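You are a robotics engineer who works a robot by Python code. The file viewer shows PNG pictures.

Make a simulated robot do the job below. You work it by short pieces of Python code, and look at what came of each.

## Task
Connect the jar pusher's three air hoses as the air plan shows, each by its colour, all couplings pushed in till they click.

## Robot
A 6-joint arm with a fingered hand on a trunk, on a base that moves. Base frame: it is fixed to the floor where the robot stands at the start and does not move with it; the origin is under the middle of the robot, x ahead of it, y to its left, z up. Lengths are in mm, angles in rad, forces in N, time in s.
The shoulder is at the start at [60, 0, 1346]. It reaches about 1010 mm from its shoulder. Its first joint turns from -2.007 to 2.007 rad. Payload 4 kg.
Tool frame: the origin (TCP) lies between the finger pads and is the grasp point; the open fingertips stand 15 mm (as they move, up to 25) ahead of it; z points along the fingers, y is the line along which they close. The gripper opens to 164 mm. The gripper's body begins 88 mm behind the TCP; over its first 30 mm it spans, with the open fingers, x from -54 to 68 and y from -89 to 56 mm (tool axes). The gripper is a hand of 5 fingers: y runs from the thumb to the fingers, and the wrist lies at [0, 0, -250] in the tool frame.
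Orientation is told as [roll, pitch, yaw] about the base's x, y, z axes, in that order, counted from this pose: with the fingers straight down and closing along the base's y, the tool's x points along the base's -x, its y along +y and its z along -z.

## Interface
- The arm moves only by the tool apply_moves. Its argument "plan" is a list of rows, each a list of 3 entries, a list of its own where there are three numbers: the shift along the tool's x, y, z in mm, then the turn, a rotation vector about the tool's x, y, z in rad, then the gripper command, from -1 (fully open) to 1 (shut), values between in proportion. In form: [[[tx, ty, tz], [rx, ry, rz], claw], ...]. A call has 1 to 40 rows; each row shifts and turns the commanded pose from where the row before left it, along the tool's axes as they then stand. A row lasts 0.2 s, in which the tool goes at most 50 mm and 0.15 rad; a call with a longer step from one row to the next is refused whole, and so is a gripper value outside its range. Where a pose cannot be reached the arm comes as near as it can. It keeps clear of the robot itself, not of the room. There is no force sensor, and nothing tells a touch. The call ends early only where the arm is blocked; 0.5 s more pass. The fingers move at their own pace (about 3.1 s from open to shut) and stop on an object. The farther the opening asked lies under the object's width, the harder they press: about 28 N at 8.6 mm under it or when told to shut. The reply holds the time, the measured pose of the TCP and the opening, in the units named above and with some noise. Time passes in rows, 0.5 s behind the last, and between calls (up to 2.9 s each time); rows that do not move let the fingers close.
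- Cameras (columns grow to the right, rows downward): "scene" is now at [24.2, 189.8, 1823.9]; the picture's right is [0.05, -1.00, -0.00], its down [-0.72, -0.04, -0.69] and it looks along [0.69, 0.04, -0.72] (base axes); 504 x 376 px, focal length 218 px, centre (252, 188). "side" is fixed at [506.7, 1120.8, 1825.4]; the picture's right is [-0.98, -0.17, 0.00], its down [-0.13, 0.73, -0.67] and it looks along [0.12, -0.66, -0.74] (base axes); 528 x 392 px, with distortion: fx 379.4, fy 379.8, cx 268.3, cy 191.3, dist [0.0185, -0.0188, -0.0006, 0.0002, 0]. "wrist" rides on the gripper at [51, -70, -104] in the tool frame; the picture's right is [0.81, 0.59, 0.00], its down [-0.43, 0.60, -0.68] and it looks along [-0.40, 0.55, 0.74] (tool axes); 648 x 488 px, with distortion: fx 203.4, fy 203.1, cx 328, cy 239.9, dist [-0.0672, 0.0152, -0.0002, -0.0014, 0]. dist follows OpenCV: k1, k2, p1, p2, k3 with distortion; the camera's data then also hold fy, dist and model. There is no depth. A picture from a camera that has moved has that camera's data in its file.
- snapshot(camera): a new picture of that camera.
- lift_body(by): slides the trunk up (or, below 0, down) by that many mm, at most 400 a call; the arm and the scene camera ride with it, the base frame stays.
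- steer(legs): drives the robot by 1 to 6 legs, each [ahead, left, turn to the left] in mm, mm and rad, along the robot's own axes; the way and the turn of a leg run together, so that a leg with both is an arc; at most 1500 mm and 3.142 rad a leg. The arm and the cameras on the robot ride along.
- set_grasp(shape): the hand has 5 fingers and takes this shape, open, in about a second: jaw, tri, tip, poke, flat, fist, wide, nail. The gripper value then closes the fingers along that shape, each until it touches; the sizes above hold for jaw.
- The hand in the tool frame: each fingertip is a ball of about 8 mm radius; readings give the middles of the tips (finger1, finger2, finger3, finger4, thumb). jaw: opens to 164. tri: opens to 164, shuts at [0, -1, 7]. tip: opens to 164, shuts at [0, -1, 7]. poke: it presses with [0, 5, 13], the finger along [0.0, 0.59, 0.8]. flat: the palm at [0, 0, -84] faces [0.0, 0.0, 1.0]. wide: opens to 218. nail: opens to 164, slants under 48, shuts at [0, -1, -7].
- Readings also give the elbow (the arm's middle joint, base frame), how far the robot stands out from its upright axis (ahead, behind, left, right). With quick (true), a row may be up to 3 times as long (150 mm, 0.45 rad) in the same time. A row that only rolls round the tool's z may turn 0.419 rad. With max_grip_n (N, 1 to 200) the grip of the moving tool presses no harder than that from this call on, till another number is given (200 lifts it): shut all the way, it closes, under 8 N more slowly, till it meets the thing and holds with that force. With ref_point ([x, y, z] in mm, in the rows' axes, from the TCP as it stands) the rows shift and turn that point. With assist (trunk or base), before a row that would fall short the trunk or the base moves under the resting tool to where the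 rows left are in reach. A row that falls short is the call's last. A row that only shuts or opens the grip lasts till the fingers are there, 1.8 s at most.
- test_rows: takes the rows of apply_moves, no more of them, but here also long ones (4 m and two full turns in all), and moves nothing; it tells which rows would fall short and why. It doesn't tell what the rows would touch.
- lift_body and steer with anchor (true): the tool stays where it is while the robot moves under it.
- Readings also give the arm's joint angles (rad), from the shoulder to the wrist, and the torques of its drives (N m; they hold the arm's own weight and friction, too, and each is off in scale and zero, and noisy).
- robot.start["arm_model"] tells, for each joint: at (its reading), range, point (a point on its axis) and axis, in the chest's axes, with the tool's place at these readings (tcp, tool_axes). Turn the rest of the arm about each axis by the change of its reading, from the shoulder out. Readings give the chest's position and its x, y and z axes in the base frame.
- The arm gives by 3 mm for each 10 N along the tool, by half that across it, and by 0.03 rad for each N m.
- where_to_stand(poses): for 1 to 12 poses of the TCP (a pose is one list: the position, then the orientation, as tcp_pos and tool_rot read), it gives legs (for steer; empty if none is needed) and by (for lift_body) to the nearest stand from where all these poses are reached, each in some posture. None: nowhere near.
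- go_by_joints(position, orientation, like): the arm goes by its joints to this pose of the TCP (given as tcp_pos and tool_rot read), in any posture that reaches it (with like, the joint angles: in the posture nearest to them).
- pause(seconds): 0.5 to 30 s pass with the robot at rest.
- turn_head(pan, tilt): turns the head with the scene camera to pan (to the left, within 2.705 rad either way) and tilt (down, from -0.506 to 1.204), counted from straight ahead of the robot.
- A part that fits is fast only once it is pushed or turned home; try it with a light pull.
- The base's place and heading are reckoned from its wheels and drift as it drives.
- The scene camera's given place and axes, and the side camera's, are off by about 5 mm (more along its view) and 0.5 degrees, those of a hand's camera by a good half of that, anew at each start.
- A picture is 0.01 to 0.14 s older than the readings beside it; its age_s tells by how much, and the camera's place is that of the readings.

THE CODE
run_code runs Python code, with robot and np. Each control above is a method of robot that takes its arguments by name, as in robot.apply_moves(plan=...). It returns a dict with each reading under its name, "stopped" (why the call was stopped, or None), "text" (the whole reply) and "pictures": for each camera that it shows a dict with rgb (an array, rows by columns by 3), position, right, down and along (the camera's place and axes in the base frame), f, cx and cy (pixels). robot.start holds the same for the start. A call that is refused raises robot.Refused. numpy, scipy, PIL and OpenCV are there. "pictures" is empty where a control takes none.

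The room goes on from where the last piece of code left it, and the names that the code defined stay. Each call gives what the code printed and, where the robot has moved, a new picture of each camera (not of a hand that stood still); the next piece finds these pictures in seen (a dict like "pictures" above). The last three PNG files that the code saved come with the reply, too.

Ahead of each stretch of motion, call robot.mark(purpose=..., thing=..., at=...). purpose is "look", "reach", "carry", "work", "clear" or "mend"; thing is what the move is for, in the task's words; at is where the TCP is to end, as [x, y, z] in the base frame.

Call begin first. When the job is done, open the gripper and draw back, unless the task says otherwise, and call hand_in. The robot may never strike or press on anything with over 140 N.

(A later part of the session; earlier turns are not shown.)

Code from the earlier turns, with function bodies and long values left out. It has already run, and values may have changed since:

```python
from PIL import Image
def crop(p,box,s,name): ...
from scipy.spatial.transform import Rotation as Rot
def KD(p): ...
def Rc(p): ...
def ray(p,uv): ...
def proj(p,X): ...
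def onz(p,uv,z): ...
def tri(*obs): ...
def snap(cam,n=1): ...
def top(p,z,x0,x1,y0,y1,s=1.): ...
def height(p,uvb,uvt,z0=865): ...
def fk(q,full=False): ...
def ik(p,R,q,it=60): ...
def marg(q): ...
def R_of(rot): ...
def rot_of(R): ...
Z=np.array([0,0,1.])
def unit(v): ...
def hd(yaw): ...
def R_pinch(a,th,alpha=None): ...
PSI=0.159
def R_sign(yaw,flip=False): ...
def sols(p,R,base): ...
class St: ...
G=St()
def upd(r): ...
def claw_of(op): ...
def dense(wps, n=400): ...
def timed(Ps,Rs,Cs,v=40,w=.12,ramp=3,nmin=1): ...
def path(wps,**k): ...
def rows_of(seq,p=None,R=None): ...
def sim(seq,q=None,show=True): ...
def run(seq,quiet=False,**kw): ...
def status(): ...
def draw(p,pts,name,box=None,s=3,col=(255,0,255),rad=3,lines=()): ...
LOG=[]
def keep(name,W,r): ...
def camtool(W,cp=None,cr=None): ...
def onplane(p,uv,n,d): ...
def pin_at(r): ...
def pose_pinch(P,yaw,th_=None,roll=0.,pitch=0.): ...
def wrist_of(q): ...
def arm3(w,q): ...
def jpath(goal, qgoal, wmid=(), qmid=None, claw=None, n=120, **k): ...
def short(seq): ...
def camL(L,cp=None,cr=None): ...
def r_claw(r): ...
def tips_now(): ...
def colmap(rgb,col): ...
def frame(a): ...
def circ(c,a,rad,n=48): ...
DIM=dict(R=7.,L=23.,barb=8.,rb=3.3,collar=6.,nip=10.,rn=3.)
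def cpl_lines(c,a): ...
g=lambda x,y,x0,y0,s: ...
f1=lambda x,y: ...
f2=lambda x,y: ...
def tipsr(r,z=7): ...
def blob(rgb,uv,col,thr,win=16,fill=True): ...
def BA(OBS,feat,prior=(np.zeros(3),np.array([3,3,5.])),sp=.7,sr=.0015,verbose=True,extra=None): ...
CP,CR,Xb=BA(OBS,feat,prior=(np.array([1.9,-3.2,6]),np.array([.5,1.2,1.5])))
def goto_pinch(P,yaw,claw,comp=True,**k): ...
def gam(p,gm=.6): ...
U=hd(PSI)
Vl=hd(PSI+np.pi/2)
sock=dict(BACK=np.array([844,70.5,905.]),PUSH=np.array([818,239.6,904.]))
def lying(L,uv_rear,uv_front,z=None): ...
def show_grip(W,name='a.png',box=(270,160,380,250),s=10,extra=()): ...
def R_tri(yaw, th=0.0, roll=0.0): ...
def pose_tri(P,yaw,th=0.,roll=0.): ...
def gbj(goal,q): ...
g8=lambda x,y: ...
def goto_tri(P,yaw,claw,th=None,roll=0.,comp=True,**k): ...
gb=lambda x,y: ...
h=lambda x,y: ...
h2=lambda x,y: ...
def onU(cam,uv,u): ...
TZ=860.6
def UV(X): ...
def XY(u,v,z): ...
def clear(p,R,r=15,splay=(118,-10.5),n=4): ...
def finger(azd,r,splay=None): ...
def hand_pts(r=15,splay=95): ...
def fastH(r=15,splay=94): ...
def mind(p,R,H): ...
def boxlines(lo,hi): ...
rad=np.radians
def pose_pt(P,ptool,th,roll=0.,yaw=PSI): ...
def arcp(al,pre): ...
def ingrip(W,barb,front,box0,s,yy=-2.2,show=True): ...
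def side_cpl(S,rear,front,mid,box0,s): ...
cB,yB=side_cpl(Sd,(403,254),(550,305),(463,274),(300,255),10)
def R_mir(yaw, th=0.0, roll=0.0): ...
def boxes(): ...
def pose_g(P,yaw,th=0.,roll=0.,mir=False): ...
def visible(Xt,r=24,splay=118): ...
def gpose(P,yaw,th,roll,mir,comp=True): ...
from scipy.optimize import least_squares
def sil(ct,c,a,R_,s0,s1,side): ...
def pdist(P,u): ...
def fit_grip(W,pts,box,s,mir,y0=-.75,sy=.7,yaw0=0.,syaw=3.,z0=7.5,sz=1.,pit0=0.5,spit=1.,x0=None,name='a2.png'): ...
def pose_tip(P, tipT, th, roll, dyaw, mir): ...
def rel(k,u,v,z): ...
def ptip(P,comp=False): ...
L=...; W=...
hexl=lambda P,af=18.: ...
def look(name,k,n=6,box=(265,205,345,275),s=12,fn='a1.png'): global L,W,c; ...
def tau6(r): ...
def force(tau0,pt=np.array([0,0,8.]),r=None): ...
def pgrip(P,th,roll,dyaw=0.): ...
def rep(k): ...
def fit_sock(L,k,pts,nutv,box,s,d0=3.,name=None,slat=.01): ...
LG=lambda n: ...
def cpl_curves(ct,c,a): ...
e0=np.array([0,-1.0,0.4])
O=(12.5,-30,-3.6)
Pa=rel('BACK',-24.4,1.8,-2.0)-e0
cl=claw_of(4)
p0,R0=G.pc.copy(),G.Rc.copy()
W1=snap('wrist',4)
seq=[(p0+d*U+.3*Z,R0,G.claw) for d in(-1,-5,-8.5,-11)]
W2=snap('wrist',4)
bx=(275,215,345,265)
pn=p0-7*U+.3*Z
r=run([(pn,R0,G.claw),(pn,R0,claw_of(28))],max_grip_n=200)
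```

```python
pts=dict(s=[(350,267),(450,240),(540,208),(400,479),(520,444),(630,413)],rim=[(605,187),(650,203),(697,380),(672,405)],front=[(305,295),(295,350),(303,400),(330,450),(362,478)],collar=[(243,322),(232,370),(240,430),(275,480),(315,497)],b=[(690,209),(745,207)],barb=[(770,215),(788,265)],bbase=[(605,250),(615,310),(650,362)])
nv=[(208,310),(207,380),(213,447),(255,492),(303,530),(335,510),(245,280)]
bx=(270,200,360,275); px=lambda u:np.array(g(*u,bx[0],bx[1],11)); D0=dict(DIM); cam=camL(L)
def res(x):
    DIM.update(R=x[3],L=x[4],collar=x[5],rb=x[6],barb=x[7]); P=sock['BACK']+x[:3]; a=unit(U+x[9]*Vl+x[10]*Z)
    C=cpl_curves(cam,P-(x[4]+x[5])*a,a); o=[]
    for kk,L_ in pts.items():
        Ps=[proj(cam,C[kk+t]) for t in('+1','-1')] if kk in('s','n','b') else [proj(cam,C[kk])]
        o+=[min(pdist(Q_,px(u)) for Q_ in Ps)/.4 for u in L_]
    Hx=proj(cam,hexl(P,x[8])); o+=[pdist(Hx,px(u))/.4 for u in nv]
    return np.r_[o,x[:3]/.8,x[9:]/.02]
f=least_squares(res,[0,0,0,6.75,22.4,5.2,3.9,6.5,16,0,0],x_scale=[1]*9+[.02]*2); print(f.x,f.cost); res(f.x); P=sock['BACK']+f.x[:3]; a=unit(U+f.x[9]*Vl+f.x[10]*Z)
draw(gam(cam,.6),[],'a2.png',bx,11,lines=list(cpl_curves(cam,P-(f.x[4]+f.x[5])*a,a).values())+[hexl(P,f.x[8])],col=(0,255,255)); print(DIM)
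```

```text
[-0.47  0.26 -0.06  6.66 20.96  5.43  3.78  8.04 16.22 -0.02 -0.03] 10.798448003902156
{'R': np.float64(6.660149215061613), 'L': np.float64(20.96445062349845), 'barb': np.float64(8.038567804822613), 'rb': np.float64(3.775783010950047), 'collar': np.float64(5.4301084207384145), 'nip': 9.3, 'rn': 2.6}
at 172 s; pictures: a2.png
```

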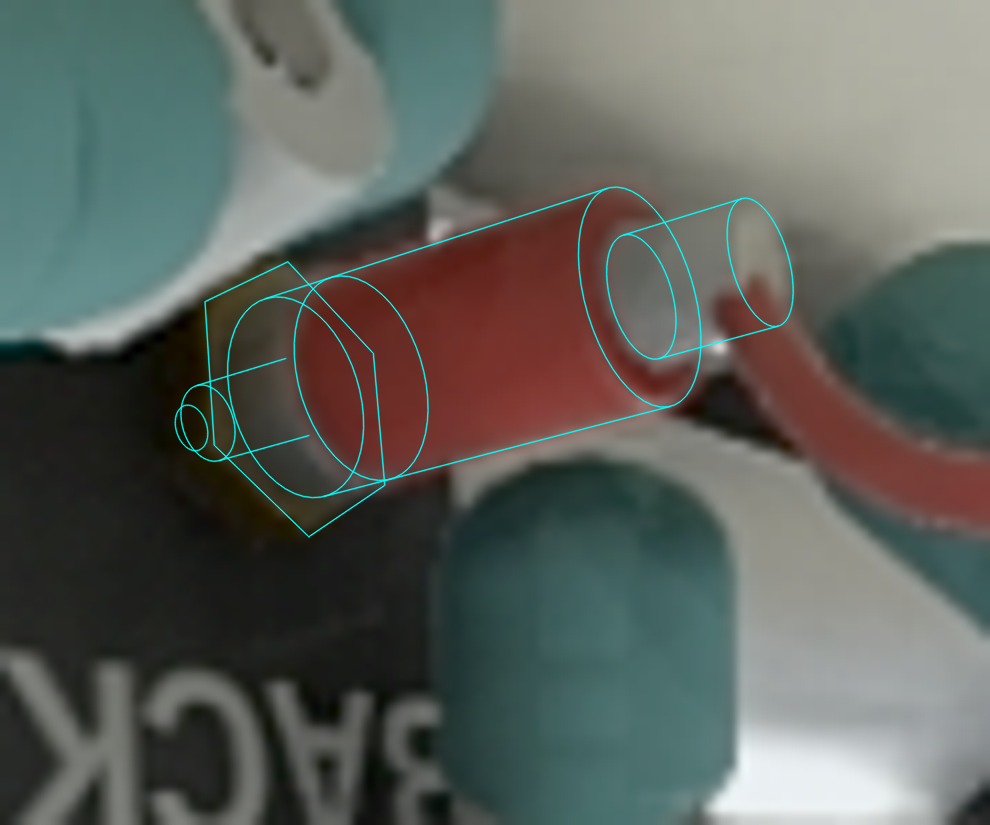

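```python
DIM.update(R=6.7,L=21.8,collar=5.4,barb=8.,rb=3.8,nip=9.5,rn=2.6)
e1=np.array([np.cos(rad(-18)),np.sin(rad(-18)),0]); n1=np.array([np.sin(rad(-18)),-np.cos(rad(-18)),0])
for n_,pins in(('hold0',[(459,164),(450,100)]),('r1a',[(493,153),(522,52)]),('r1c',[(495,151),(512,58)])):
    Lq=LG(n_); ct=camtool(Lq['W'])
    for w_ in(9,11):
        X_=[onplane(ct,u,n1,w_) for u in pins]; print(n_,w_,[np.round([x@e1,x[2]],1) for x in X_],'tip',np.round([Lq['tips'][0]@e1,Lq['tips'][0][2]],1))
ims=[]
for n_,sp in(('hold0',94),('r1a',118)):
    ct=camtool(LG(n_)['W']); Ls=[circ(h[1],unit(h[1]-CP),8.5) for h in hand_pts(13 if sp==94 else 24,sp) if h[0] in('f1','f2')][::2]
    ims.append(draw(gam(ct,.7),[],None,(320,0,648,400),2,lines=Ls,col=(255,255,0)))
Image.fromarray(np.hstack(ims)).save('a1.png')
```

```text
hold0 9 [array([ 74.5, -46.7]), array([ 87.6, -17.1])] tip [94.   5.9]
hold0 11 [array([ 74.3, -49.3]), array([ 86.7, -21.2])] tip [94.   5.9]
r1a 9 [array([ 80.4, -51.9]), array([102.8, -28.6])] tip [119.2 -10.7]
r1a 11 [array([ 79.9, -54.1]), array([101.2, -32.1])] tip [119.2 -10.7]
r1c 9 [array([ 80.9, -51.8]), array([101.4, -27.1])] tip [112.4  -6.3]
r1c 11 [array([ 80.4, -54.1]), array([ 99.8, -30.6])] tip [112.4  -6.3]
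at 172 s; pictures: a1.png
```

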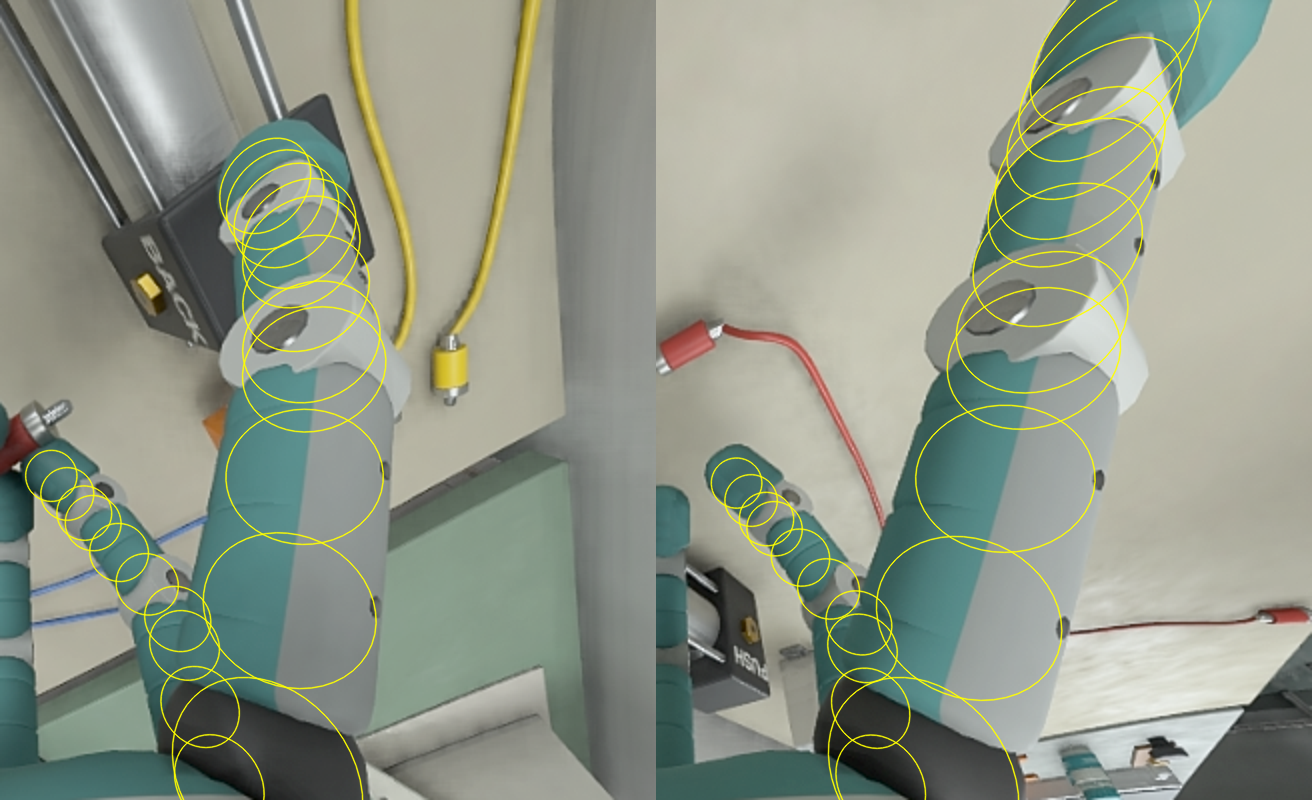

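```python
def finger(azd,r,splay=None):
    e=np.array([np.cos(np.radians(azd)),np.sin(np.radians(azd)),0])
    if splay is not None:
        rr=[94,112,118]; f=lambda v:np.interp(splay,rr,v)
        pts=[(46,-88),(f([74.4,80,80]),f([-47.5,-52.5,-52.5])),(f([87.3,100.8,102.3]),f([-18.5,-28,-29.5])),(splay,f([5,-6.3,-10.6]))]
    else:
        rr=[8,28,38,90,118]
        pts=[(46,-88),(np.interp(r,rr,[45,60,66,73,79]),np.interp(r,rr,[-43,-43,-43,-46,-52])),(np.interp(r,rr,[24,40,50,86,101]),np.interp(r,rr,[-14,-14,-14,-17,-28])),(r,np.interp(r,rr,[6,6,6,7,-10.5]))]
    return [e*a+Z*b for a,b in pts]
def hand_pts(r=15,splay=95):
    out=[]
    for nm,azd,sp in [('f1',-18,splay),('f2',54,None),('f3',126,None),('f4',198,splay),('th',270,None)]:
        P_=finger(azd,r,sp)
        for a_,b_,rd in zip(P_[:-1],P_[1:],(9.5,9,8.5)):
            for t in np.linspace(0,1,11): out.append((nm,a_+(b_-a_)*t,rd))
    for azd in range(0,360,24):
        for z in(-98,-125): out.append(('palm',np.array([44*np.cos(np.radians(azd)),44*np.sin(np.radians(azd)),z]),12.))
    out.append(('cam',np.array([56,-77,-113.]),18.))
    for z in(-170,-210,-250): out.append(('wrist',np.array([0,0,z*1.]),48.))
    return out
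HH={sp:fastH(13.5,sp) for sp in(94,100,106,112,118)}; H118=fastH(24,118); H94=HH[94]
def ingrip_model(pit,yaw,ahead,mir=False):
    a=np.array([(-1 if mir else 1)*np.cos(rad(pit))*np.cos(rad(yaw)),np.sin(rad(yaw)),np.sin(rad(pit))*np.cos(rad(yaw))]); return np.array([0,-1,9.])+ahead*a,a
def search(k,tp,a,mir,sp,mmax,rolls,depths=(-1,4)):
    best=None
    for th in range(0,32,2):
        for dy in range(-16,13,2):
            R=pose_tip(sock[k],tp,rad(th),0,rad(dy),mir)[1]; mis=np.degrees(np.arccos((R@a)@U))
            if mis>mmax: continue
            for ro in rolls:
                m=min(mind(*pose_tip(sock[k]+d*U,tp,rad(th),rad(ro),rad(dy),mir),HH[sp]) for d in depths)
                if best is None or m[0]>best[0]: best=(round(m[0],1),m[1],'th',th,'ro',ro,'dy',dy,'mis',round(mis,1))
    return best
for ahead in(27,24):
    tp,a=ingrip_model(5,-4,ahead)
    for sp in(118,112,100):
        for mm in(6,12,17): print(ahead,sp,mm,search('A',tp,a,False,sp,mm,(-20,-10,0,10,20,30,45,60,70)))
```

```text
27 118 6 (np.float64(-5.7), 'f1/valve', 'th', 10, 'ro', 70, 'dy', -2, 'mis', np.float64(5.4))
27 118 12 (np.float64(-5.1), 'f1/sol', 'th', 14, 'ro', 70, 'dy', -2, 'mis', np.float64(9.2))
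27 118 17 (np.float64(-4.7), 'f1/sol', 'th', 20, 'ro', 60, 'dy', -12, 'mis', np.float64(16.9))
27 112 6 (np.float64(-6.3), 'f1/sol', 'th', 10, 'ro', 70, 'dy', -2, 'mis', np.float64(5.4))
27 112 12 (np.float64(-6.1), 'f1/valve', 'th', 0, 'ro', 60, 'dy', -10, 'mis', np.float64(7.8))
27 112 17 (np.float64(-5.7), 'f1/valve', 'th', 20, 'ro', 70, 'dy', -4, 'mis', np.float64(15.0))
27 100 6 (np.float64(-9.9), 'f1/sol', 'th', 8, 'ro', 70, 'dy', 0, 'mis', np.float64(5.0))
27 100 12 (np.float64(-9.4), 'f1/sol', 'th', 0, 'ro', 60, 'dy', -8, 'mis', np.float64(6.4))
27 100 17 (np.float64(-9.4), 'f1/sol', 'th', 0, 'ro', 60, 'dy', -8, 'mis', np.float64(6.4))
24 118 6 (np.float64(-5.5), 'f1/valve', 'th', 10, 'ro', 70, 'dy', -2, 'mis', np.float64(5.4))
24 118 12 (np.float64(-4.3), 'f1/valve', 'th', 16, 'ro', 70, 'dy', -2, 'mis', np.float64(11.2))
24 118 17 (np.float64(-3.1), 'f1/sol', 'th', 20, 'ro', 30, 'dy', 4, 'mis', np.float64(16.9))
24 112 6 (np.float64(-5.6), 'f2/valve', 'th', 2, 'ro', 10, 'dy', -6, 'mis', np.float64(3.6))
24 112 12 (np.float64(-4.3), 'f1/sol', 'th', 16, 'ro', 70, 'dy', -2, 'mis', np.float64(11.2))
24 112 17 (np.float64(-4.2), 'f1/valve', 'th', 20, 'ro', 70, 'dy', -2, 'mis', np.float64(15.1))
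24 100 6 (np.float64(-8.5), 'f1/sol', 'th', 2, 'ro', 60, 'dy', -8, 'mis', np.float64(5.0))
24 100 12 (np.float64(-8.2), 'f1/sol', 'th', 0, 'ro', 0, 'dy', -14, 'mis', np.float64(11.1))
24 100 17 (np.float64(-8.0), 'f1/sol', 'th', 0, 'ro', 10, 'dy', -16, 'mis', np.float64(13.0))
at 172 s; pictures: none, as the robot has not moved
```

```python
GC=np.array([0,-1.0,8.])
p0,R0=G.pc.copy(),G.Rc.copy(); H21=fastH(22,118)
V1=pose_g([655,430,985],PSI+.05,rad(4),0,True)
print(sols(*V1,G.cp))
s1=path([(p0-22*R0[:,2]-3*U,R0,G.claw),(p0-45*R0[:,2]-14*U+8*Z,R0@Rot.from_rotvec([0,0,.05]).as_matrix(),G.claw)],v=14,ramp=1)
sv=(G.pc,G.Rc,G.q); Q=sim(s1); G.pc,G.Rc=s1[-1][:2]; G.q=Q[-1]
s2=jpath(V1,[-.6,.7,2.1,.5,.2,-1.5],wmid=[(700,110,1235)],claw=r_claw(24),v=42,w=.12,ramp=1); G.pc,G.Rc,G.q=sv
seq=s1+s2; print([round(mind(s[0],s[1],H21)[0]) for s in seq]); Q=sim(seq); print(np.round(Q[::3],2)); t=short(seq); print(t)
```

```text
[array([-0.7 ,  0.6 ,  2.21, -0.12,  0.28, -0.96]), array([-0.7 ,  0.6 ,  2.21,  3.02, -0.28,  2.18])]
rows 6 end q [ 0.53  0.93  1.79  0.82  0.78 -2.92] min margins [1.42 1.24 0.77 1.97 0.64 0.01] max step [0.01 0.03 0.02 0.02 0.01 0.02]
[5, 10, 15, 21, 30, 34, 33, 19, 21, 38, 66, 85, 97, 95, 86, 94, 74, 53, 44]
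rows 19 end q [-0.71  0.6   2.21 -0.12  0.28 -0.96] min margins [1.25 0.85 0.2  1.97 0.64 0.01] max step [0.18 0.07 0.1  0.11 0.06 0.23]
[[ 0.47  1.04  1.72  0.9   0.73 -3.  ]
 [ 0.5   0.99  1.75  0.85  0.76 -2.97]
 [ 0.53  0.93  1.79  0.82  0.78 -2.92]
 [ 0.41  0.75  2.05  0.66  0.69 -2.59]
 [ 0.12  0.58  2.3   0.41  0.56 -2.07]
 [-0.38  0.54  2.35  0.1   0.39 -1.42]
 [-0.67  0.59  2.23 -0.1   0.29 -1.01]]
every row is in reach
at 172 s; pictures: scene, wrist, side
```

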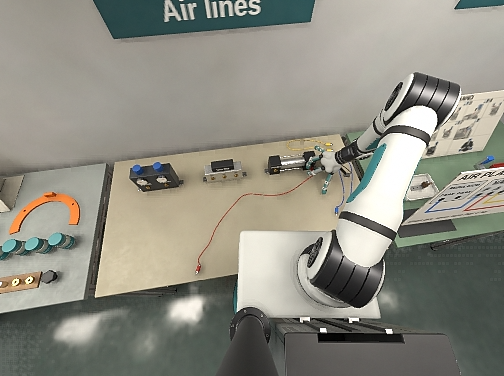

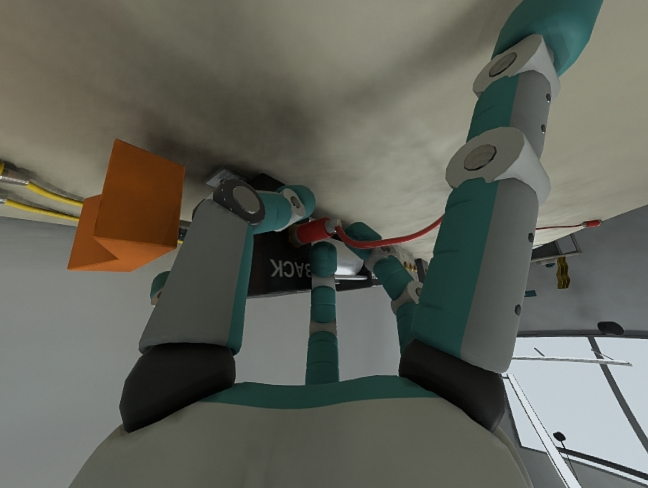

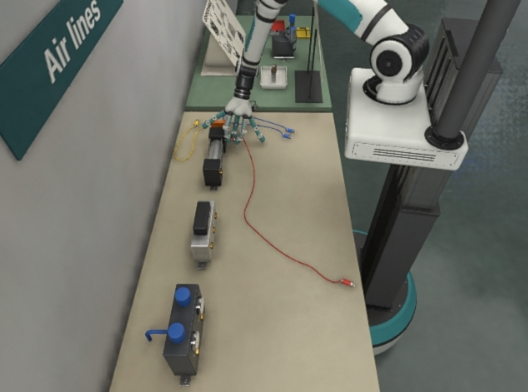

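```python
uA,vA,zA=UV(sock['A'])
KP=np.array([sock['A'],sock['B'],sock['P']]+[XY(uA+du,vA+dv,TZ+110) for du in(11,47) for dv in(-47,47)]+[XY(uA+4,vA+dv,TZ+83) for dv in(-80,80)])
def inview(Xt):
    ct=camtool(W); uv=np.atleast_2d(proj(ct,Xt)); ok=((Xt-CP)@CR[:,2]>0)&(uv[:,0]>10)&(uv[:,0]<638)&(uv[:,1]>10)&(uv[:,1]<np.where(np.abs(uv[:,0]-320)<260,365,470)); return ok
for x in(640,680,720):
  for y in(330,380,430,480):
    for z in(990,1030):
        p,R=pose_g([x,y,z],PSI-.05,rad(2),0,True); Xt=(KP-p)@R; v=visible(Xt); ok=inview(Xt); print(x,y,z,int(((v>1)&ok).sum()),np.where(ok,v,-99))
```

```text
640 330 990 4 [ 9.  6. -6.  4.  1.  0. 11.  0. -8.]
640 330 1030 6 [ 7.  7. -7.  5. -0.  2. 10.  2. -7.]
640 380 990 4 [ 8. -1.  5. -4. 11. -7.  7. -8.  0.]
640 380 1030 4 [ 8. -4.  3. -2. 12. -5.  8. -6. -1.]
640 430 990 3 [  1. -10.  10.  -8.   5.  -6.   1.  -3.  11.]
640 430 1030 4 [ -3.  -8.   9. -10.   7.  -8.   2.  -5.  11.]
640 480 990 5 [-8.  1.  3.  3. -3.  4. -7. 10.  5.]
640 480 1030 4 [-8.  2. -2.  1. -1.  2. -4.  7.  7.]
680 330 990 5 [-5. 12.  1. 10. -5.  5. -2.  7.  6.]
680 330 1030 5 [-6.  8.  1. 11. -5.  7. -3.  8.  6.]
680 380 990 4 [ 8.  2. -8.  2. -2. -2. 11. -2. -4.]
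680 380 1030 3 [ 9. -6. -8.  4. -3. -0.  9. -5. -4.]
680 430 990 4 [  3. -10.   3.  -8.  11. -10.   6.  -7.  -3.]
680 430 1030 3 [-5. -4.  5. -5. 11. -9.  8. -5. -4.]
680 480 990 5 [-10.   2.   4.  -0.   4.   1.  -1.   8.  12.]
680 480 1030 4 [-3.  7. -4. -3.  6. -1.  1.  8. 11.]
720 330 990 6 [ 3. -4.  9. -0. 12. 11. -2.  9. 10.]
720 330 1030 7 [ 3.  7.  3. -2. 11. 11. -2.  9.  9.]
720 380 990 5 [-7.  1.  7. 10.  1.  4. -5.  2. 13.]
720 380 1030 5 [ 7. -8.  2. 10.  1.  6. -6. -7.  9.]
720 430 990 3 [ 2. -5. -4. -0. -6. -6. 10. -7.  2.]
720 430 1030 4 [-6.  3.  8. -7. -7. -3.  7.  1.  2.]
720 480 990 5 [-5.  9.  4. -6. 12. -3.  6.  9. -7.]
720 480 1030 5 [ 3. 14. -2. -0.  8. -5.  8. 13.  1.]
at 172 s; pictures: none, as the robot has not moved
```

```python
V1=pose_g([718,330,1022],PSI-.05,rad(2),0,True)
def plan(*parts):
    sv=(G.pc,G.Rc,G.q,G.claw); seq=[]
    for f in parts:
        s=f(); Q=sim(s,show=False); seq+=s; G.pc,G.Rc,G.claw=s[-1]; G.q=Q[-1]
    G.pc,G.Rc,G.q,G.claw=sv; return seq
def qnear(pose,q=None): return min(sols(*pose,G.cp),key=lambda s:np.abs(s-(G.q if q is None else q)).sum())
def qpos(pose): return [s for s in sols(*pose,G.cp) if s[4]>0][0]
seq=plan(lambda:path([(p0-20*R0[:,2],R0,G.claw),(p0-45*R0[:,2]-8*U+10*Z,R0@Rot.from_rotvec([0,0,.05]).as_matrix(),G.claw)],v=14,ramp=1),
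         lambda:jpath(V1,qpos(V1),wmid=[(735,110,1262)],claw=r_claw(24),v=42,w=.12,ramp=1))
cl_=[round(mind(s[0],s[1],H21)[0]) for s in seq]; print(cl_); Q=sim(seq); t=short(seq); print(t)
if t.startswith('every') and min(cl_)>3:
    robot.mark(purpose="clear",thing="red hose coupling in pusher BACK",at=[float(x) for x in seq[5][0]])
    run(seq[:6],quiet=True)
    robot.mark(purpose="reach",thing="other red hose coupling",at=[float(x) for x in cB])
    r=run(seq[6:]); W=snap('wrist',6); keep('v1',W,r); L=LOG[-1]; c=camL(L)
    Image.fromarray(gam(c,.8)['rgb']).resize((1296,976),Image.BICUBIC).save('a1.png')
```

```text
[4, 8, 12, 17, 26, 30, 37, 30, 39, 49, 67, 74, 75, 82, 92, 101]
rows 16 end q [-0.41  0.51  2.2  -0.03  0.4  -1.25] min margins [1.43 0.81 0.31 1.97 0.63 0.01] max step [0.15 0.09 0.1  0.12 0.06 0.24]
every row is in reach
t 176.5 p [ 716.6  330.9 1029.7] err [-1.  -0.1 -0.3] rot err mrad [ 1.7  3.1 -0.9] open 30.9
 tips [[113.5, -36.9, -10.8], [13.9, 18.8, 7.5], [-13.8, 20.3, 6.8], [-111.9, -35.5, -10.5], [0.7, -23.2, 6.5]]
 q [-0.403, 0.508, 0.0, 2.203, -0.017, 0.398, -1.262] tau [0.63, -18.82, 1.28, -3.69, -0.03, -0.25, -0.23]
at 177 s; pictures: scene, wrist, side, a1.png
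```

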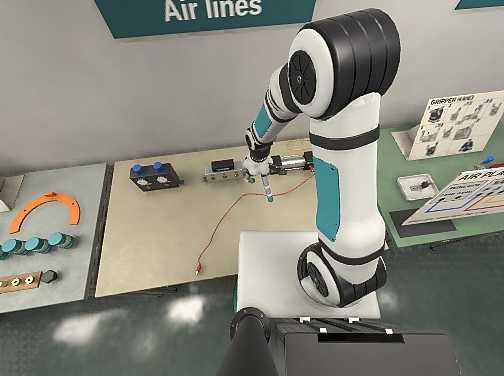

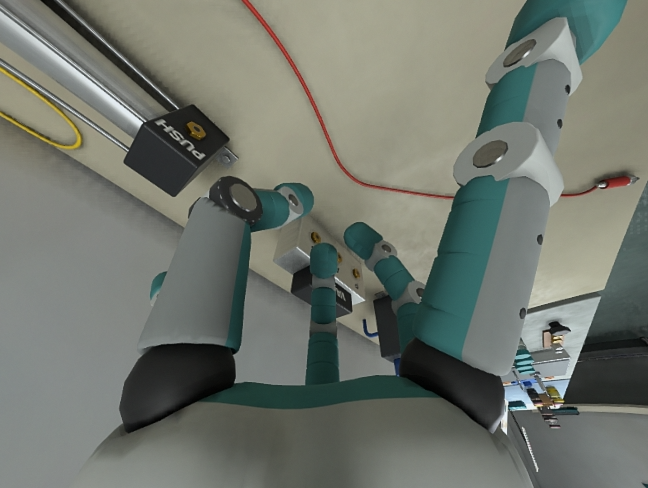

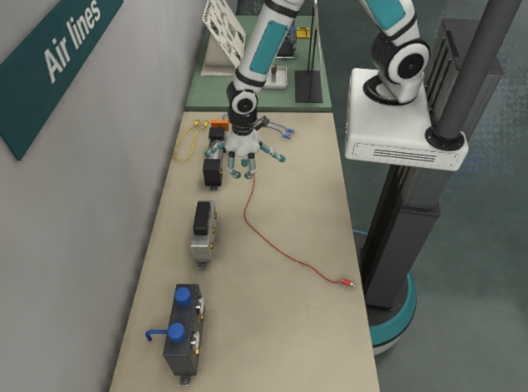

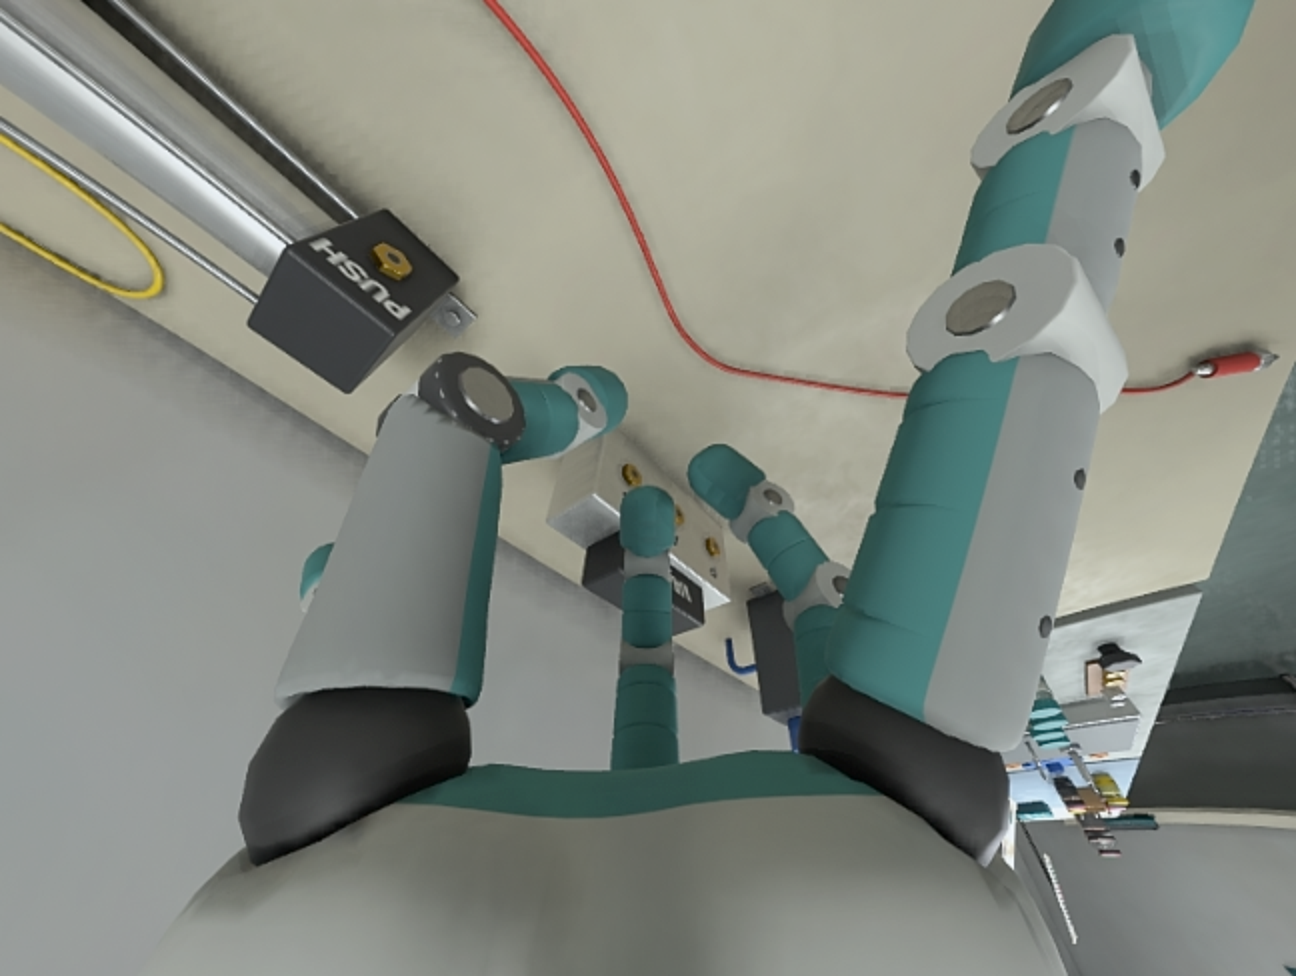

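```python
for x,y,z in((660,560,1030),(660,580,1020),(640,580,1030),(670,590,1030)):
    p,R=pose_g([x,y,z],PSI-.2,rad(2),0,True); Xt=(KP-p)@R; v=visible(Xt); ok=inview(Xt); print(x,y,z,np.where(ok,v,-99))
V2=pose_g([660,580,1025],PSI-.2,rad(2),0,True)
seq=jpath(V2,qpos(V2),v=45,w=.12,ramp=2); cl_=[round(mind(s[0],s[1],H21)[0]) for s in seq]; print(cl_); Q=sim(seq); t=short(seq); print(t)
if t.startswith('every') and min(cl_)>3:
    robot.mark(purpose="reach",thing="other red hose coupling",at=[float(x) for x in cB])
    r=run(seq); W=snap('wrist',6); keep('v2',W,r); L=LOG[-1]; c=camL(L)
    uv=proj(c,KP); bx=(int(uv[:,0].min()-20),max(0,int(uv[:,1].min()-30)),int(uv[:,0].max()+20),int(uv[:,1].max()+20)); print(bx)
    Ls=sum([boxlines(*b[1:]) for b in boxes() if b[0] in('valve','sol')],[])
    draw(gam(c,.8),[],'a1.png',bx,6); draw(gam(c,.8),KP[:3],'a2.png',bx,6,lines=Ls,col=(0,255,255))
```

```text
660 560 1030 [  5.  16.  -3.  15. -11.  13.  -8.  22.  -6.]
660 580 1020 [ 9. 20. -1. 20. -5. 18. -4. 26. -9.]
640 580 1030 [ 7. 19. -2. 19. -4. 17. -3. 25. -9.]
670 590 1030 [13. 23.  4. 23. -3. 20. -2. 28. -7.]
[106, 100, 79, 65, 66, 68, 69, 71]
rows 8 end q [-0.91  0.69  1.83 -0.05  0.6  -0.58] min margins [1.04 0.82 0.36 2.81 0.81 1.74] max step [0.1  0.04 0.08 0.01 0.03 0.12]
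every row is in reach
t 178.5 p [ 659.8  580.4 1033.3] err [ 0.  -0.6  0.3] rot err mrad [ 2.1  1.8 -2.9] open 30.9
 tips [[113.5, -36.9, -10.8], [13.9, 18.8, 7.5], [-13.8, 20.3, 6.8], [-111.9, -35.5, -10.5], [0.7, -23.2, 6.5]]
 q [-0.909, 0.684, 0.0, 1.838, -0.047, 0.599, -0.579] tau [1.17, -23.24, 1.03, -5.1, 0.02, -0.23, -0.2]
(43, 81, 258, 257)
at 179 s; pictures: scene, wrist, side, a1.png, a2.png
```

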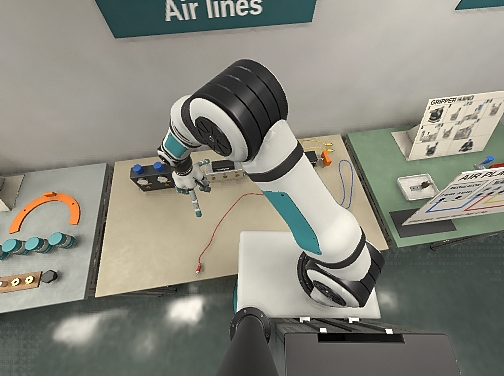

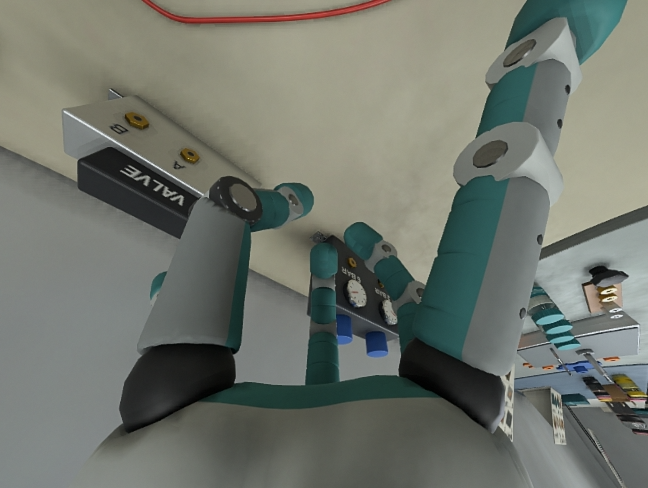

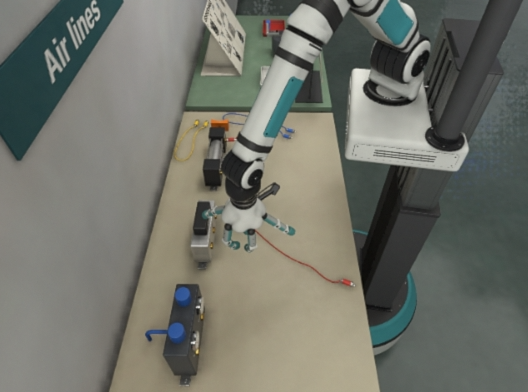

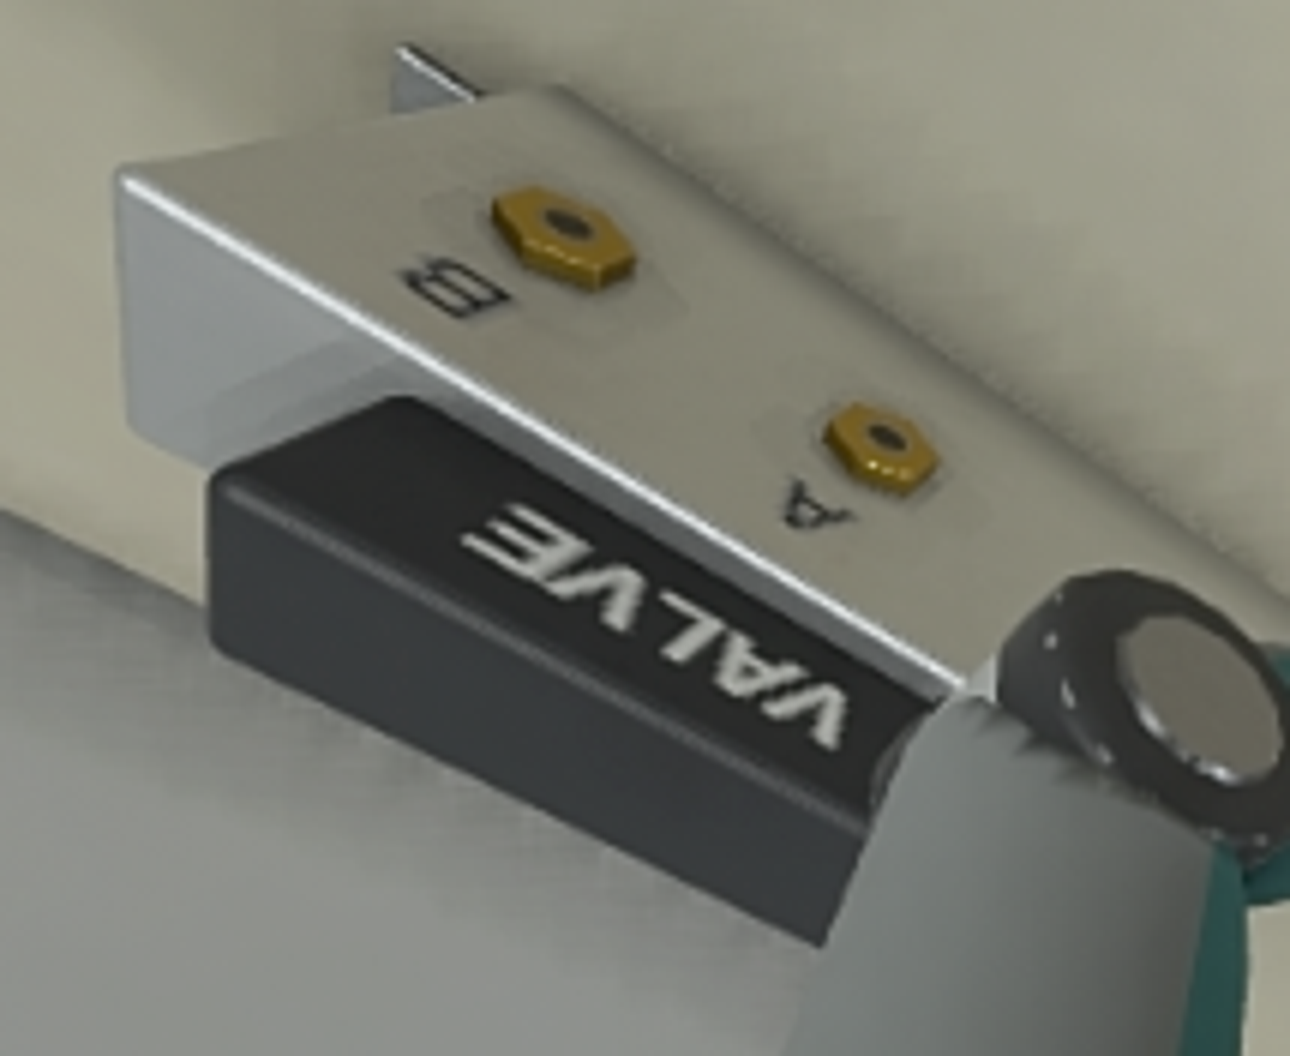

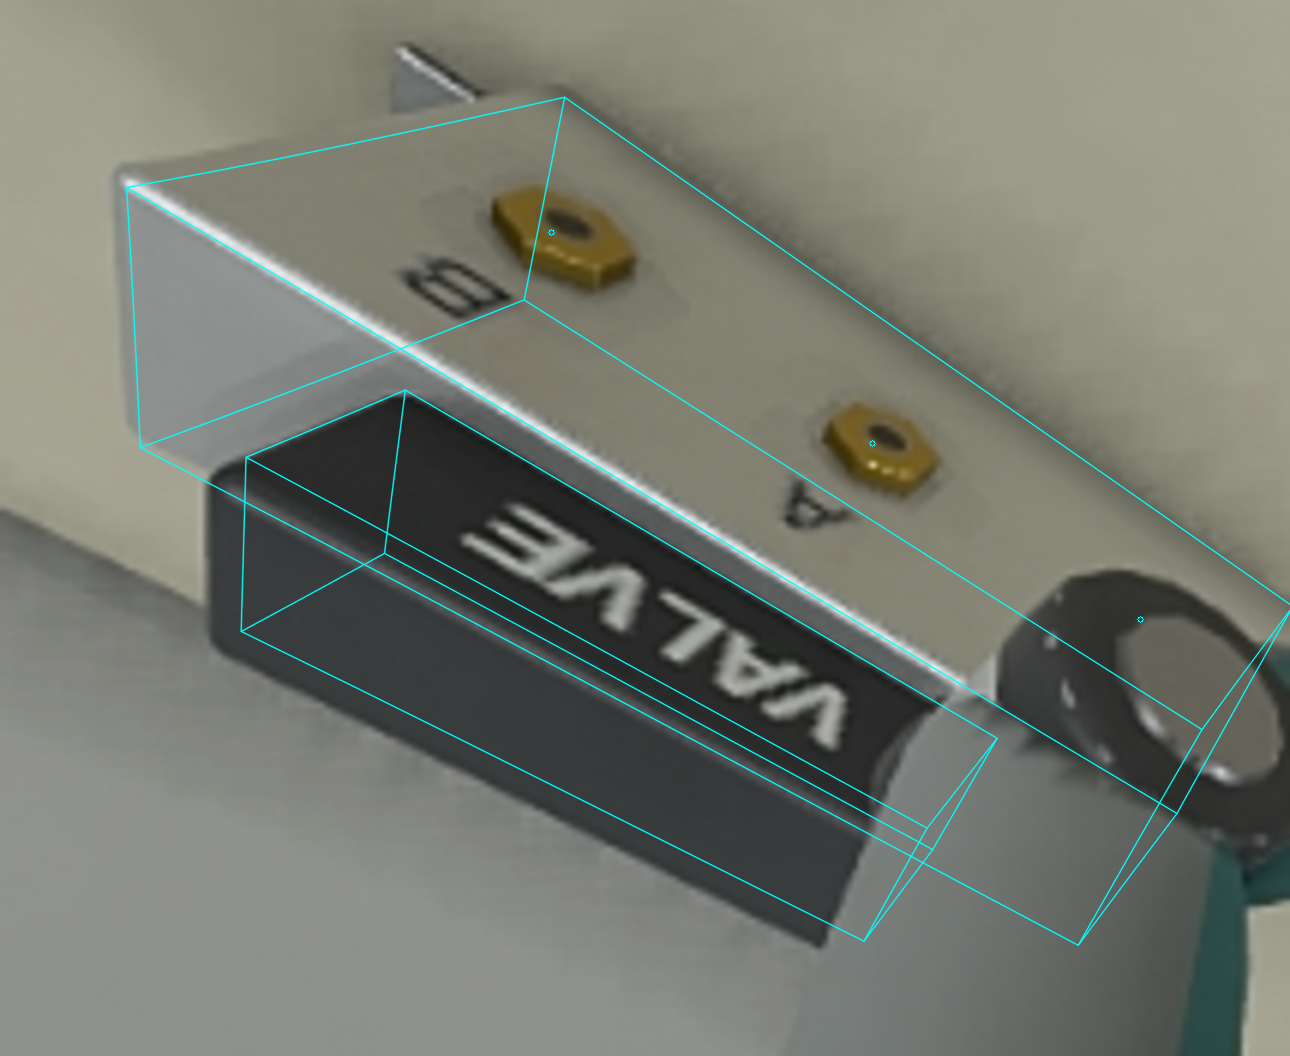

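```python
c1=camL(LG('v1')); c2=camL(LG('v2'))
draw(gam(c1,.8),[],'a1.png',(265,210,375,325),10); draw(gam(c1,.7),[],'a2.png',(115,95,245,205),9)
draw(gam(c2,.7),[],'a3.png',(325,235,405,365),8); None
```

```text
at 179 s; pictures: a1.png, a2.png, a3.png
```

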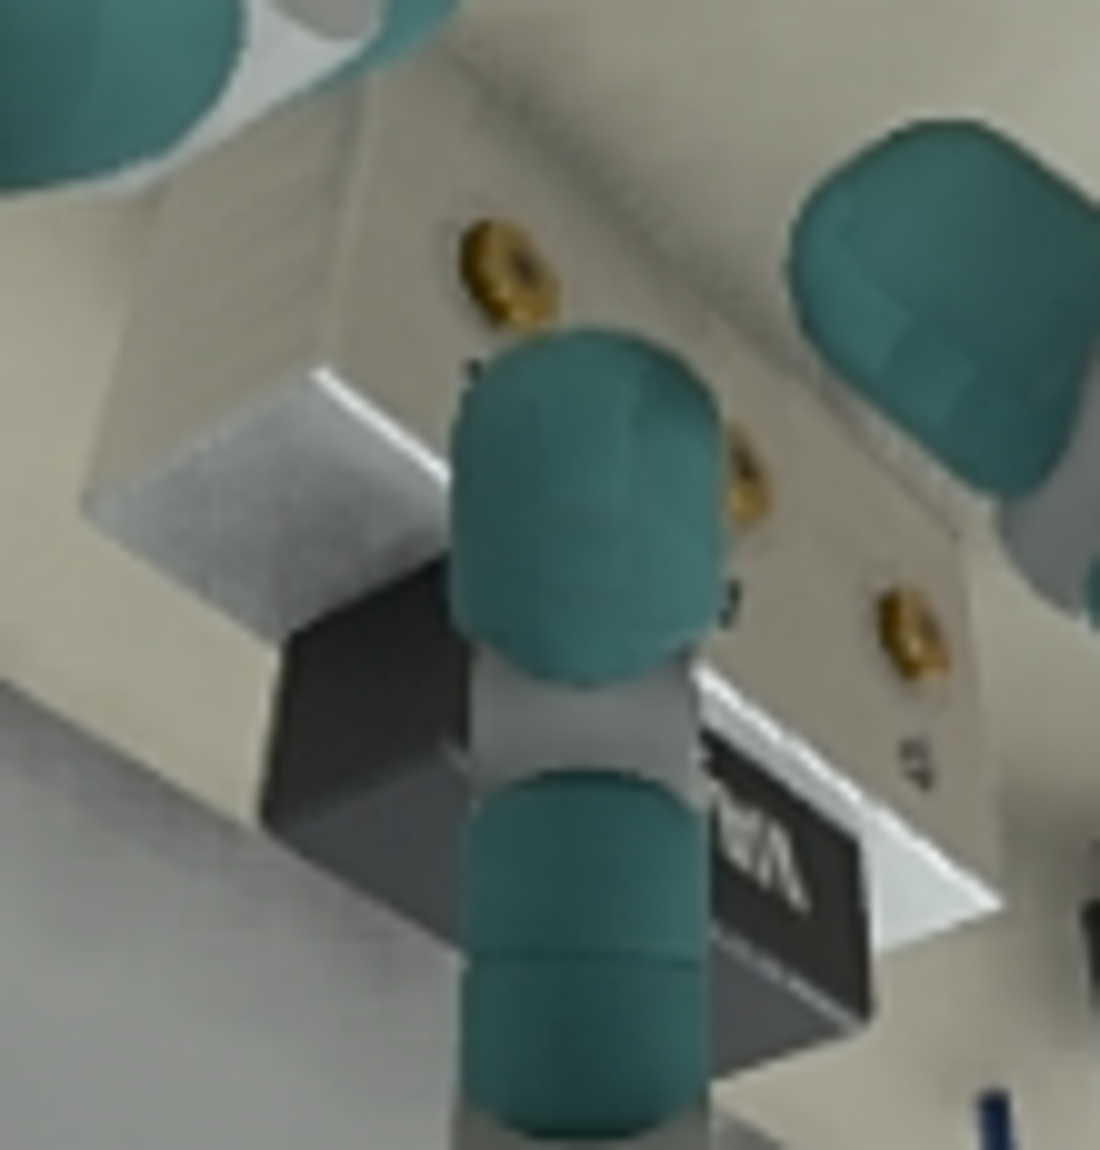

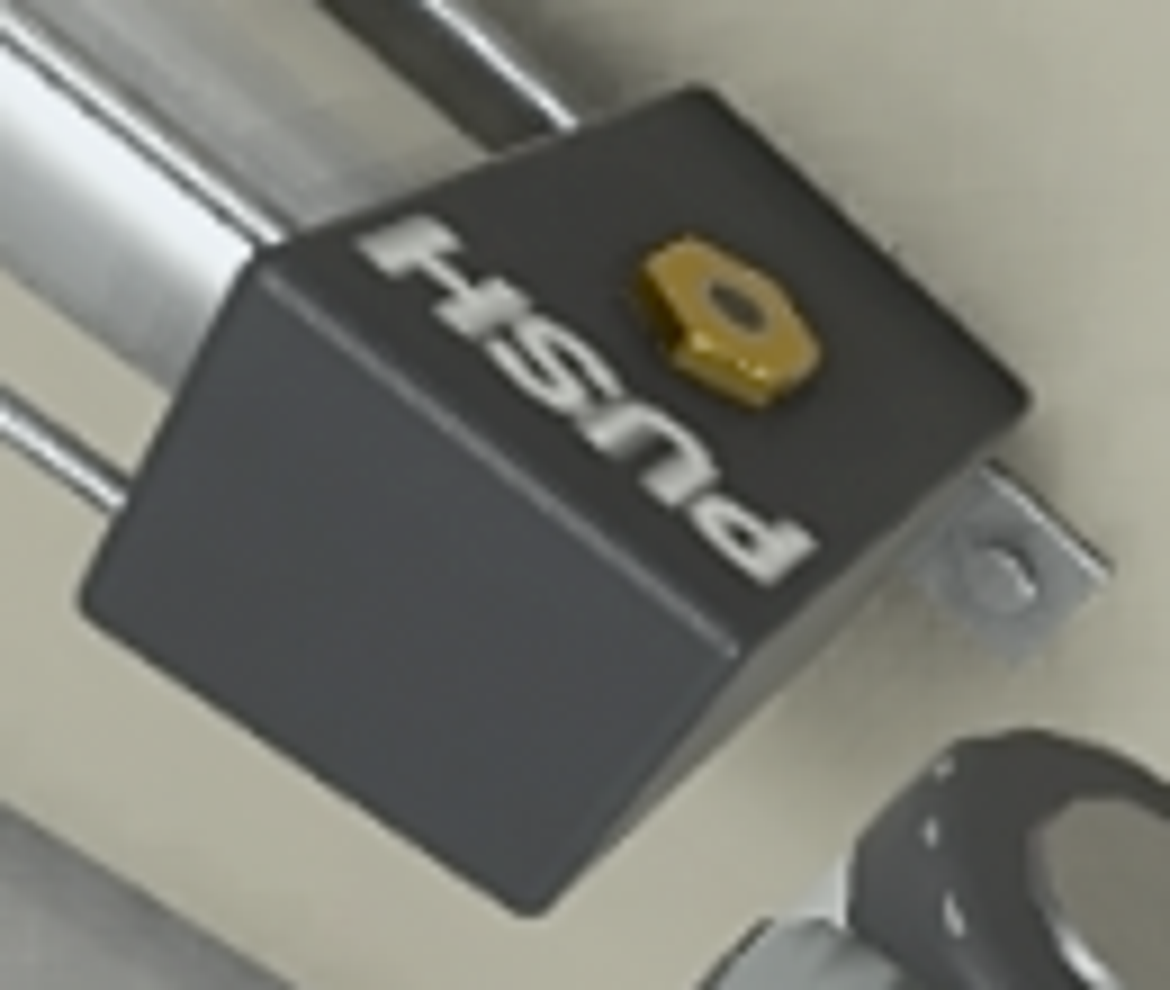

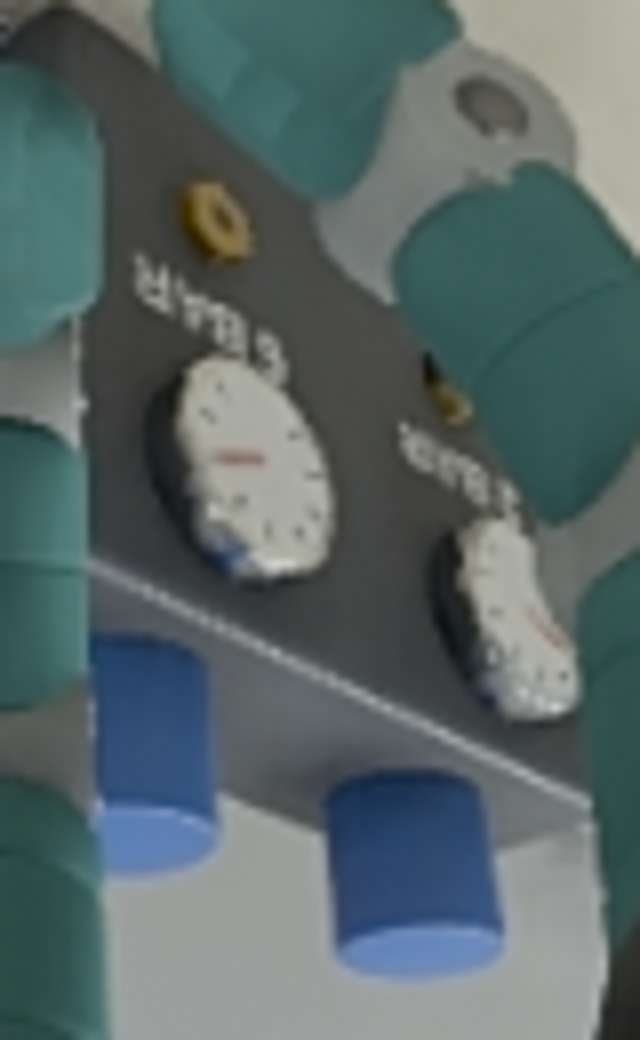

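```python
p1=lambda x,y:g(x,y,265,210,10); p2=lambda x,y:g(x,y,43,81,6); S0=sock['A'].copy()
for nm,a_,b_ in[('B',(521,266),(568,223)),('A',(742,472),(885,437)),('v frt',(318,368),(117,172)),('v rrt',(80,508),(127,437)),('sol rrt',(258,823),(208,648)),('sol frt',(450,745),(212,482))]:
    X,rs=tri((c1,p1(*a_)),(c2,p2(*b_))); print(nm,UV(X)-UV(S0),rs)
XB=tri((c1,p1(521,266)),(c2,p2(568,223)))[0]
print('P',UV(onplane(c1,p1(922,632),U,XB@U))-UV(S0),'A',UV(onplane(c2,p2(885,437),U,XB@U))-UV(S0))
print('PUSH',UV(onplane(c1,g(735,305,115,95,9),U,sock['BACK']@U))-UV(sock['PUSH']), UV(sock['PUSH'])-UV(sock['BACK']))
p3=lambda x,y:g(x,y,325,235,8)
X6=onz(c2,p3(224,218),XB[2]); print('6bar',UV(X6)-UV(sock['R1']))
for du in(0,):
    X6=onplane(c2,p3(224,218),U,sock['R1']@U-1); print(UV(X6)-UV(sock['R1']))
for pr in(3,6,9):
    P=np.array([UV(onplane(c2,p3(*q),U,X6@U-pr))-UV(X6) for q in[(205,357),(178,420),(190,500),(265,580),(330,540),(320,440),(265,370)]])
    f=least_squares(lambda x:np.hypot(P[:,1]-x[0],P[:,2]-x[1])-x[2],[0,50,20]); print(pr,f.x)
```

```text
B [ -1.3  -54.29  -2.45] [0.45 0.45]
A [-1.34  1.27 -0.86] [0.8 0.8]
v frt [  5.55 -83.03  37.07] [0.55 0.55]
v rrt [ 53.29 -83.07  37.21] [0.52 0.52]
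sol rrt [ 46.34 -47.73  72.32] [0.04 0.04]
sol frt [ 11.59 -46.95  73.13] [0.28 0.28]
P [-1.3  54.02  0.75] A [-1.3   0.97 -2.24]
PUSH [-4.26 -1.23  2.66] [  4.26 172.78  -1.23]
6bar [  0.99 -80.75  -2.45]
[ -1.   -83.19   0.18]
3 [-0.09 61.46 23.03]
6 [-3.84 64.4  22.62]
9 [-7.58 67.34 22.2 ]
at 179 s; pictures: none, as the robot has not moved
```

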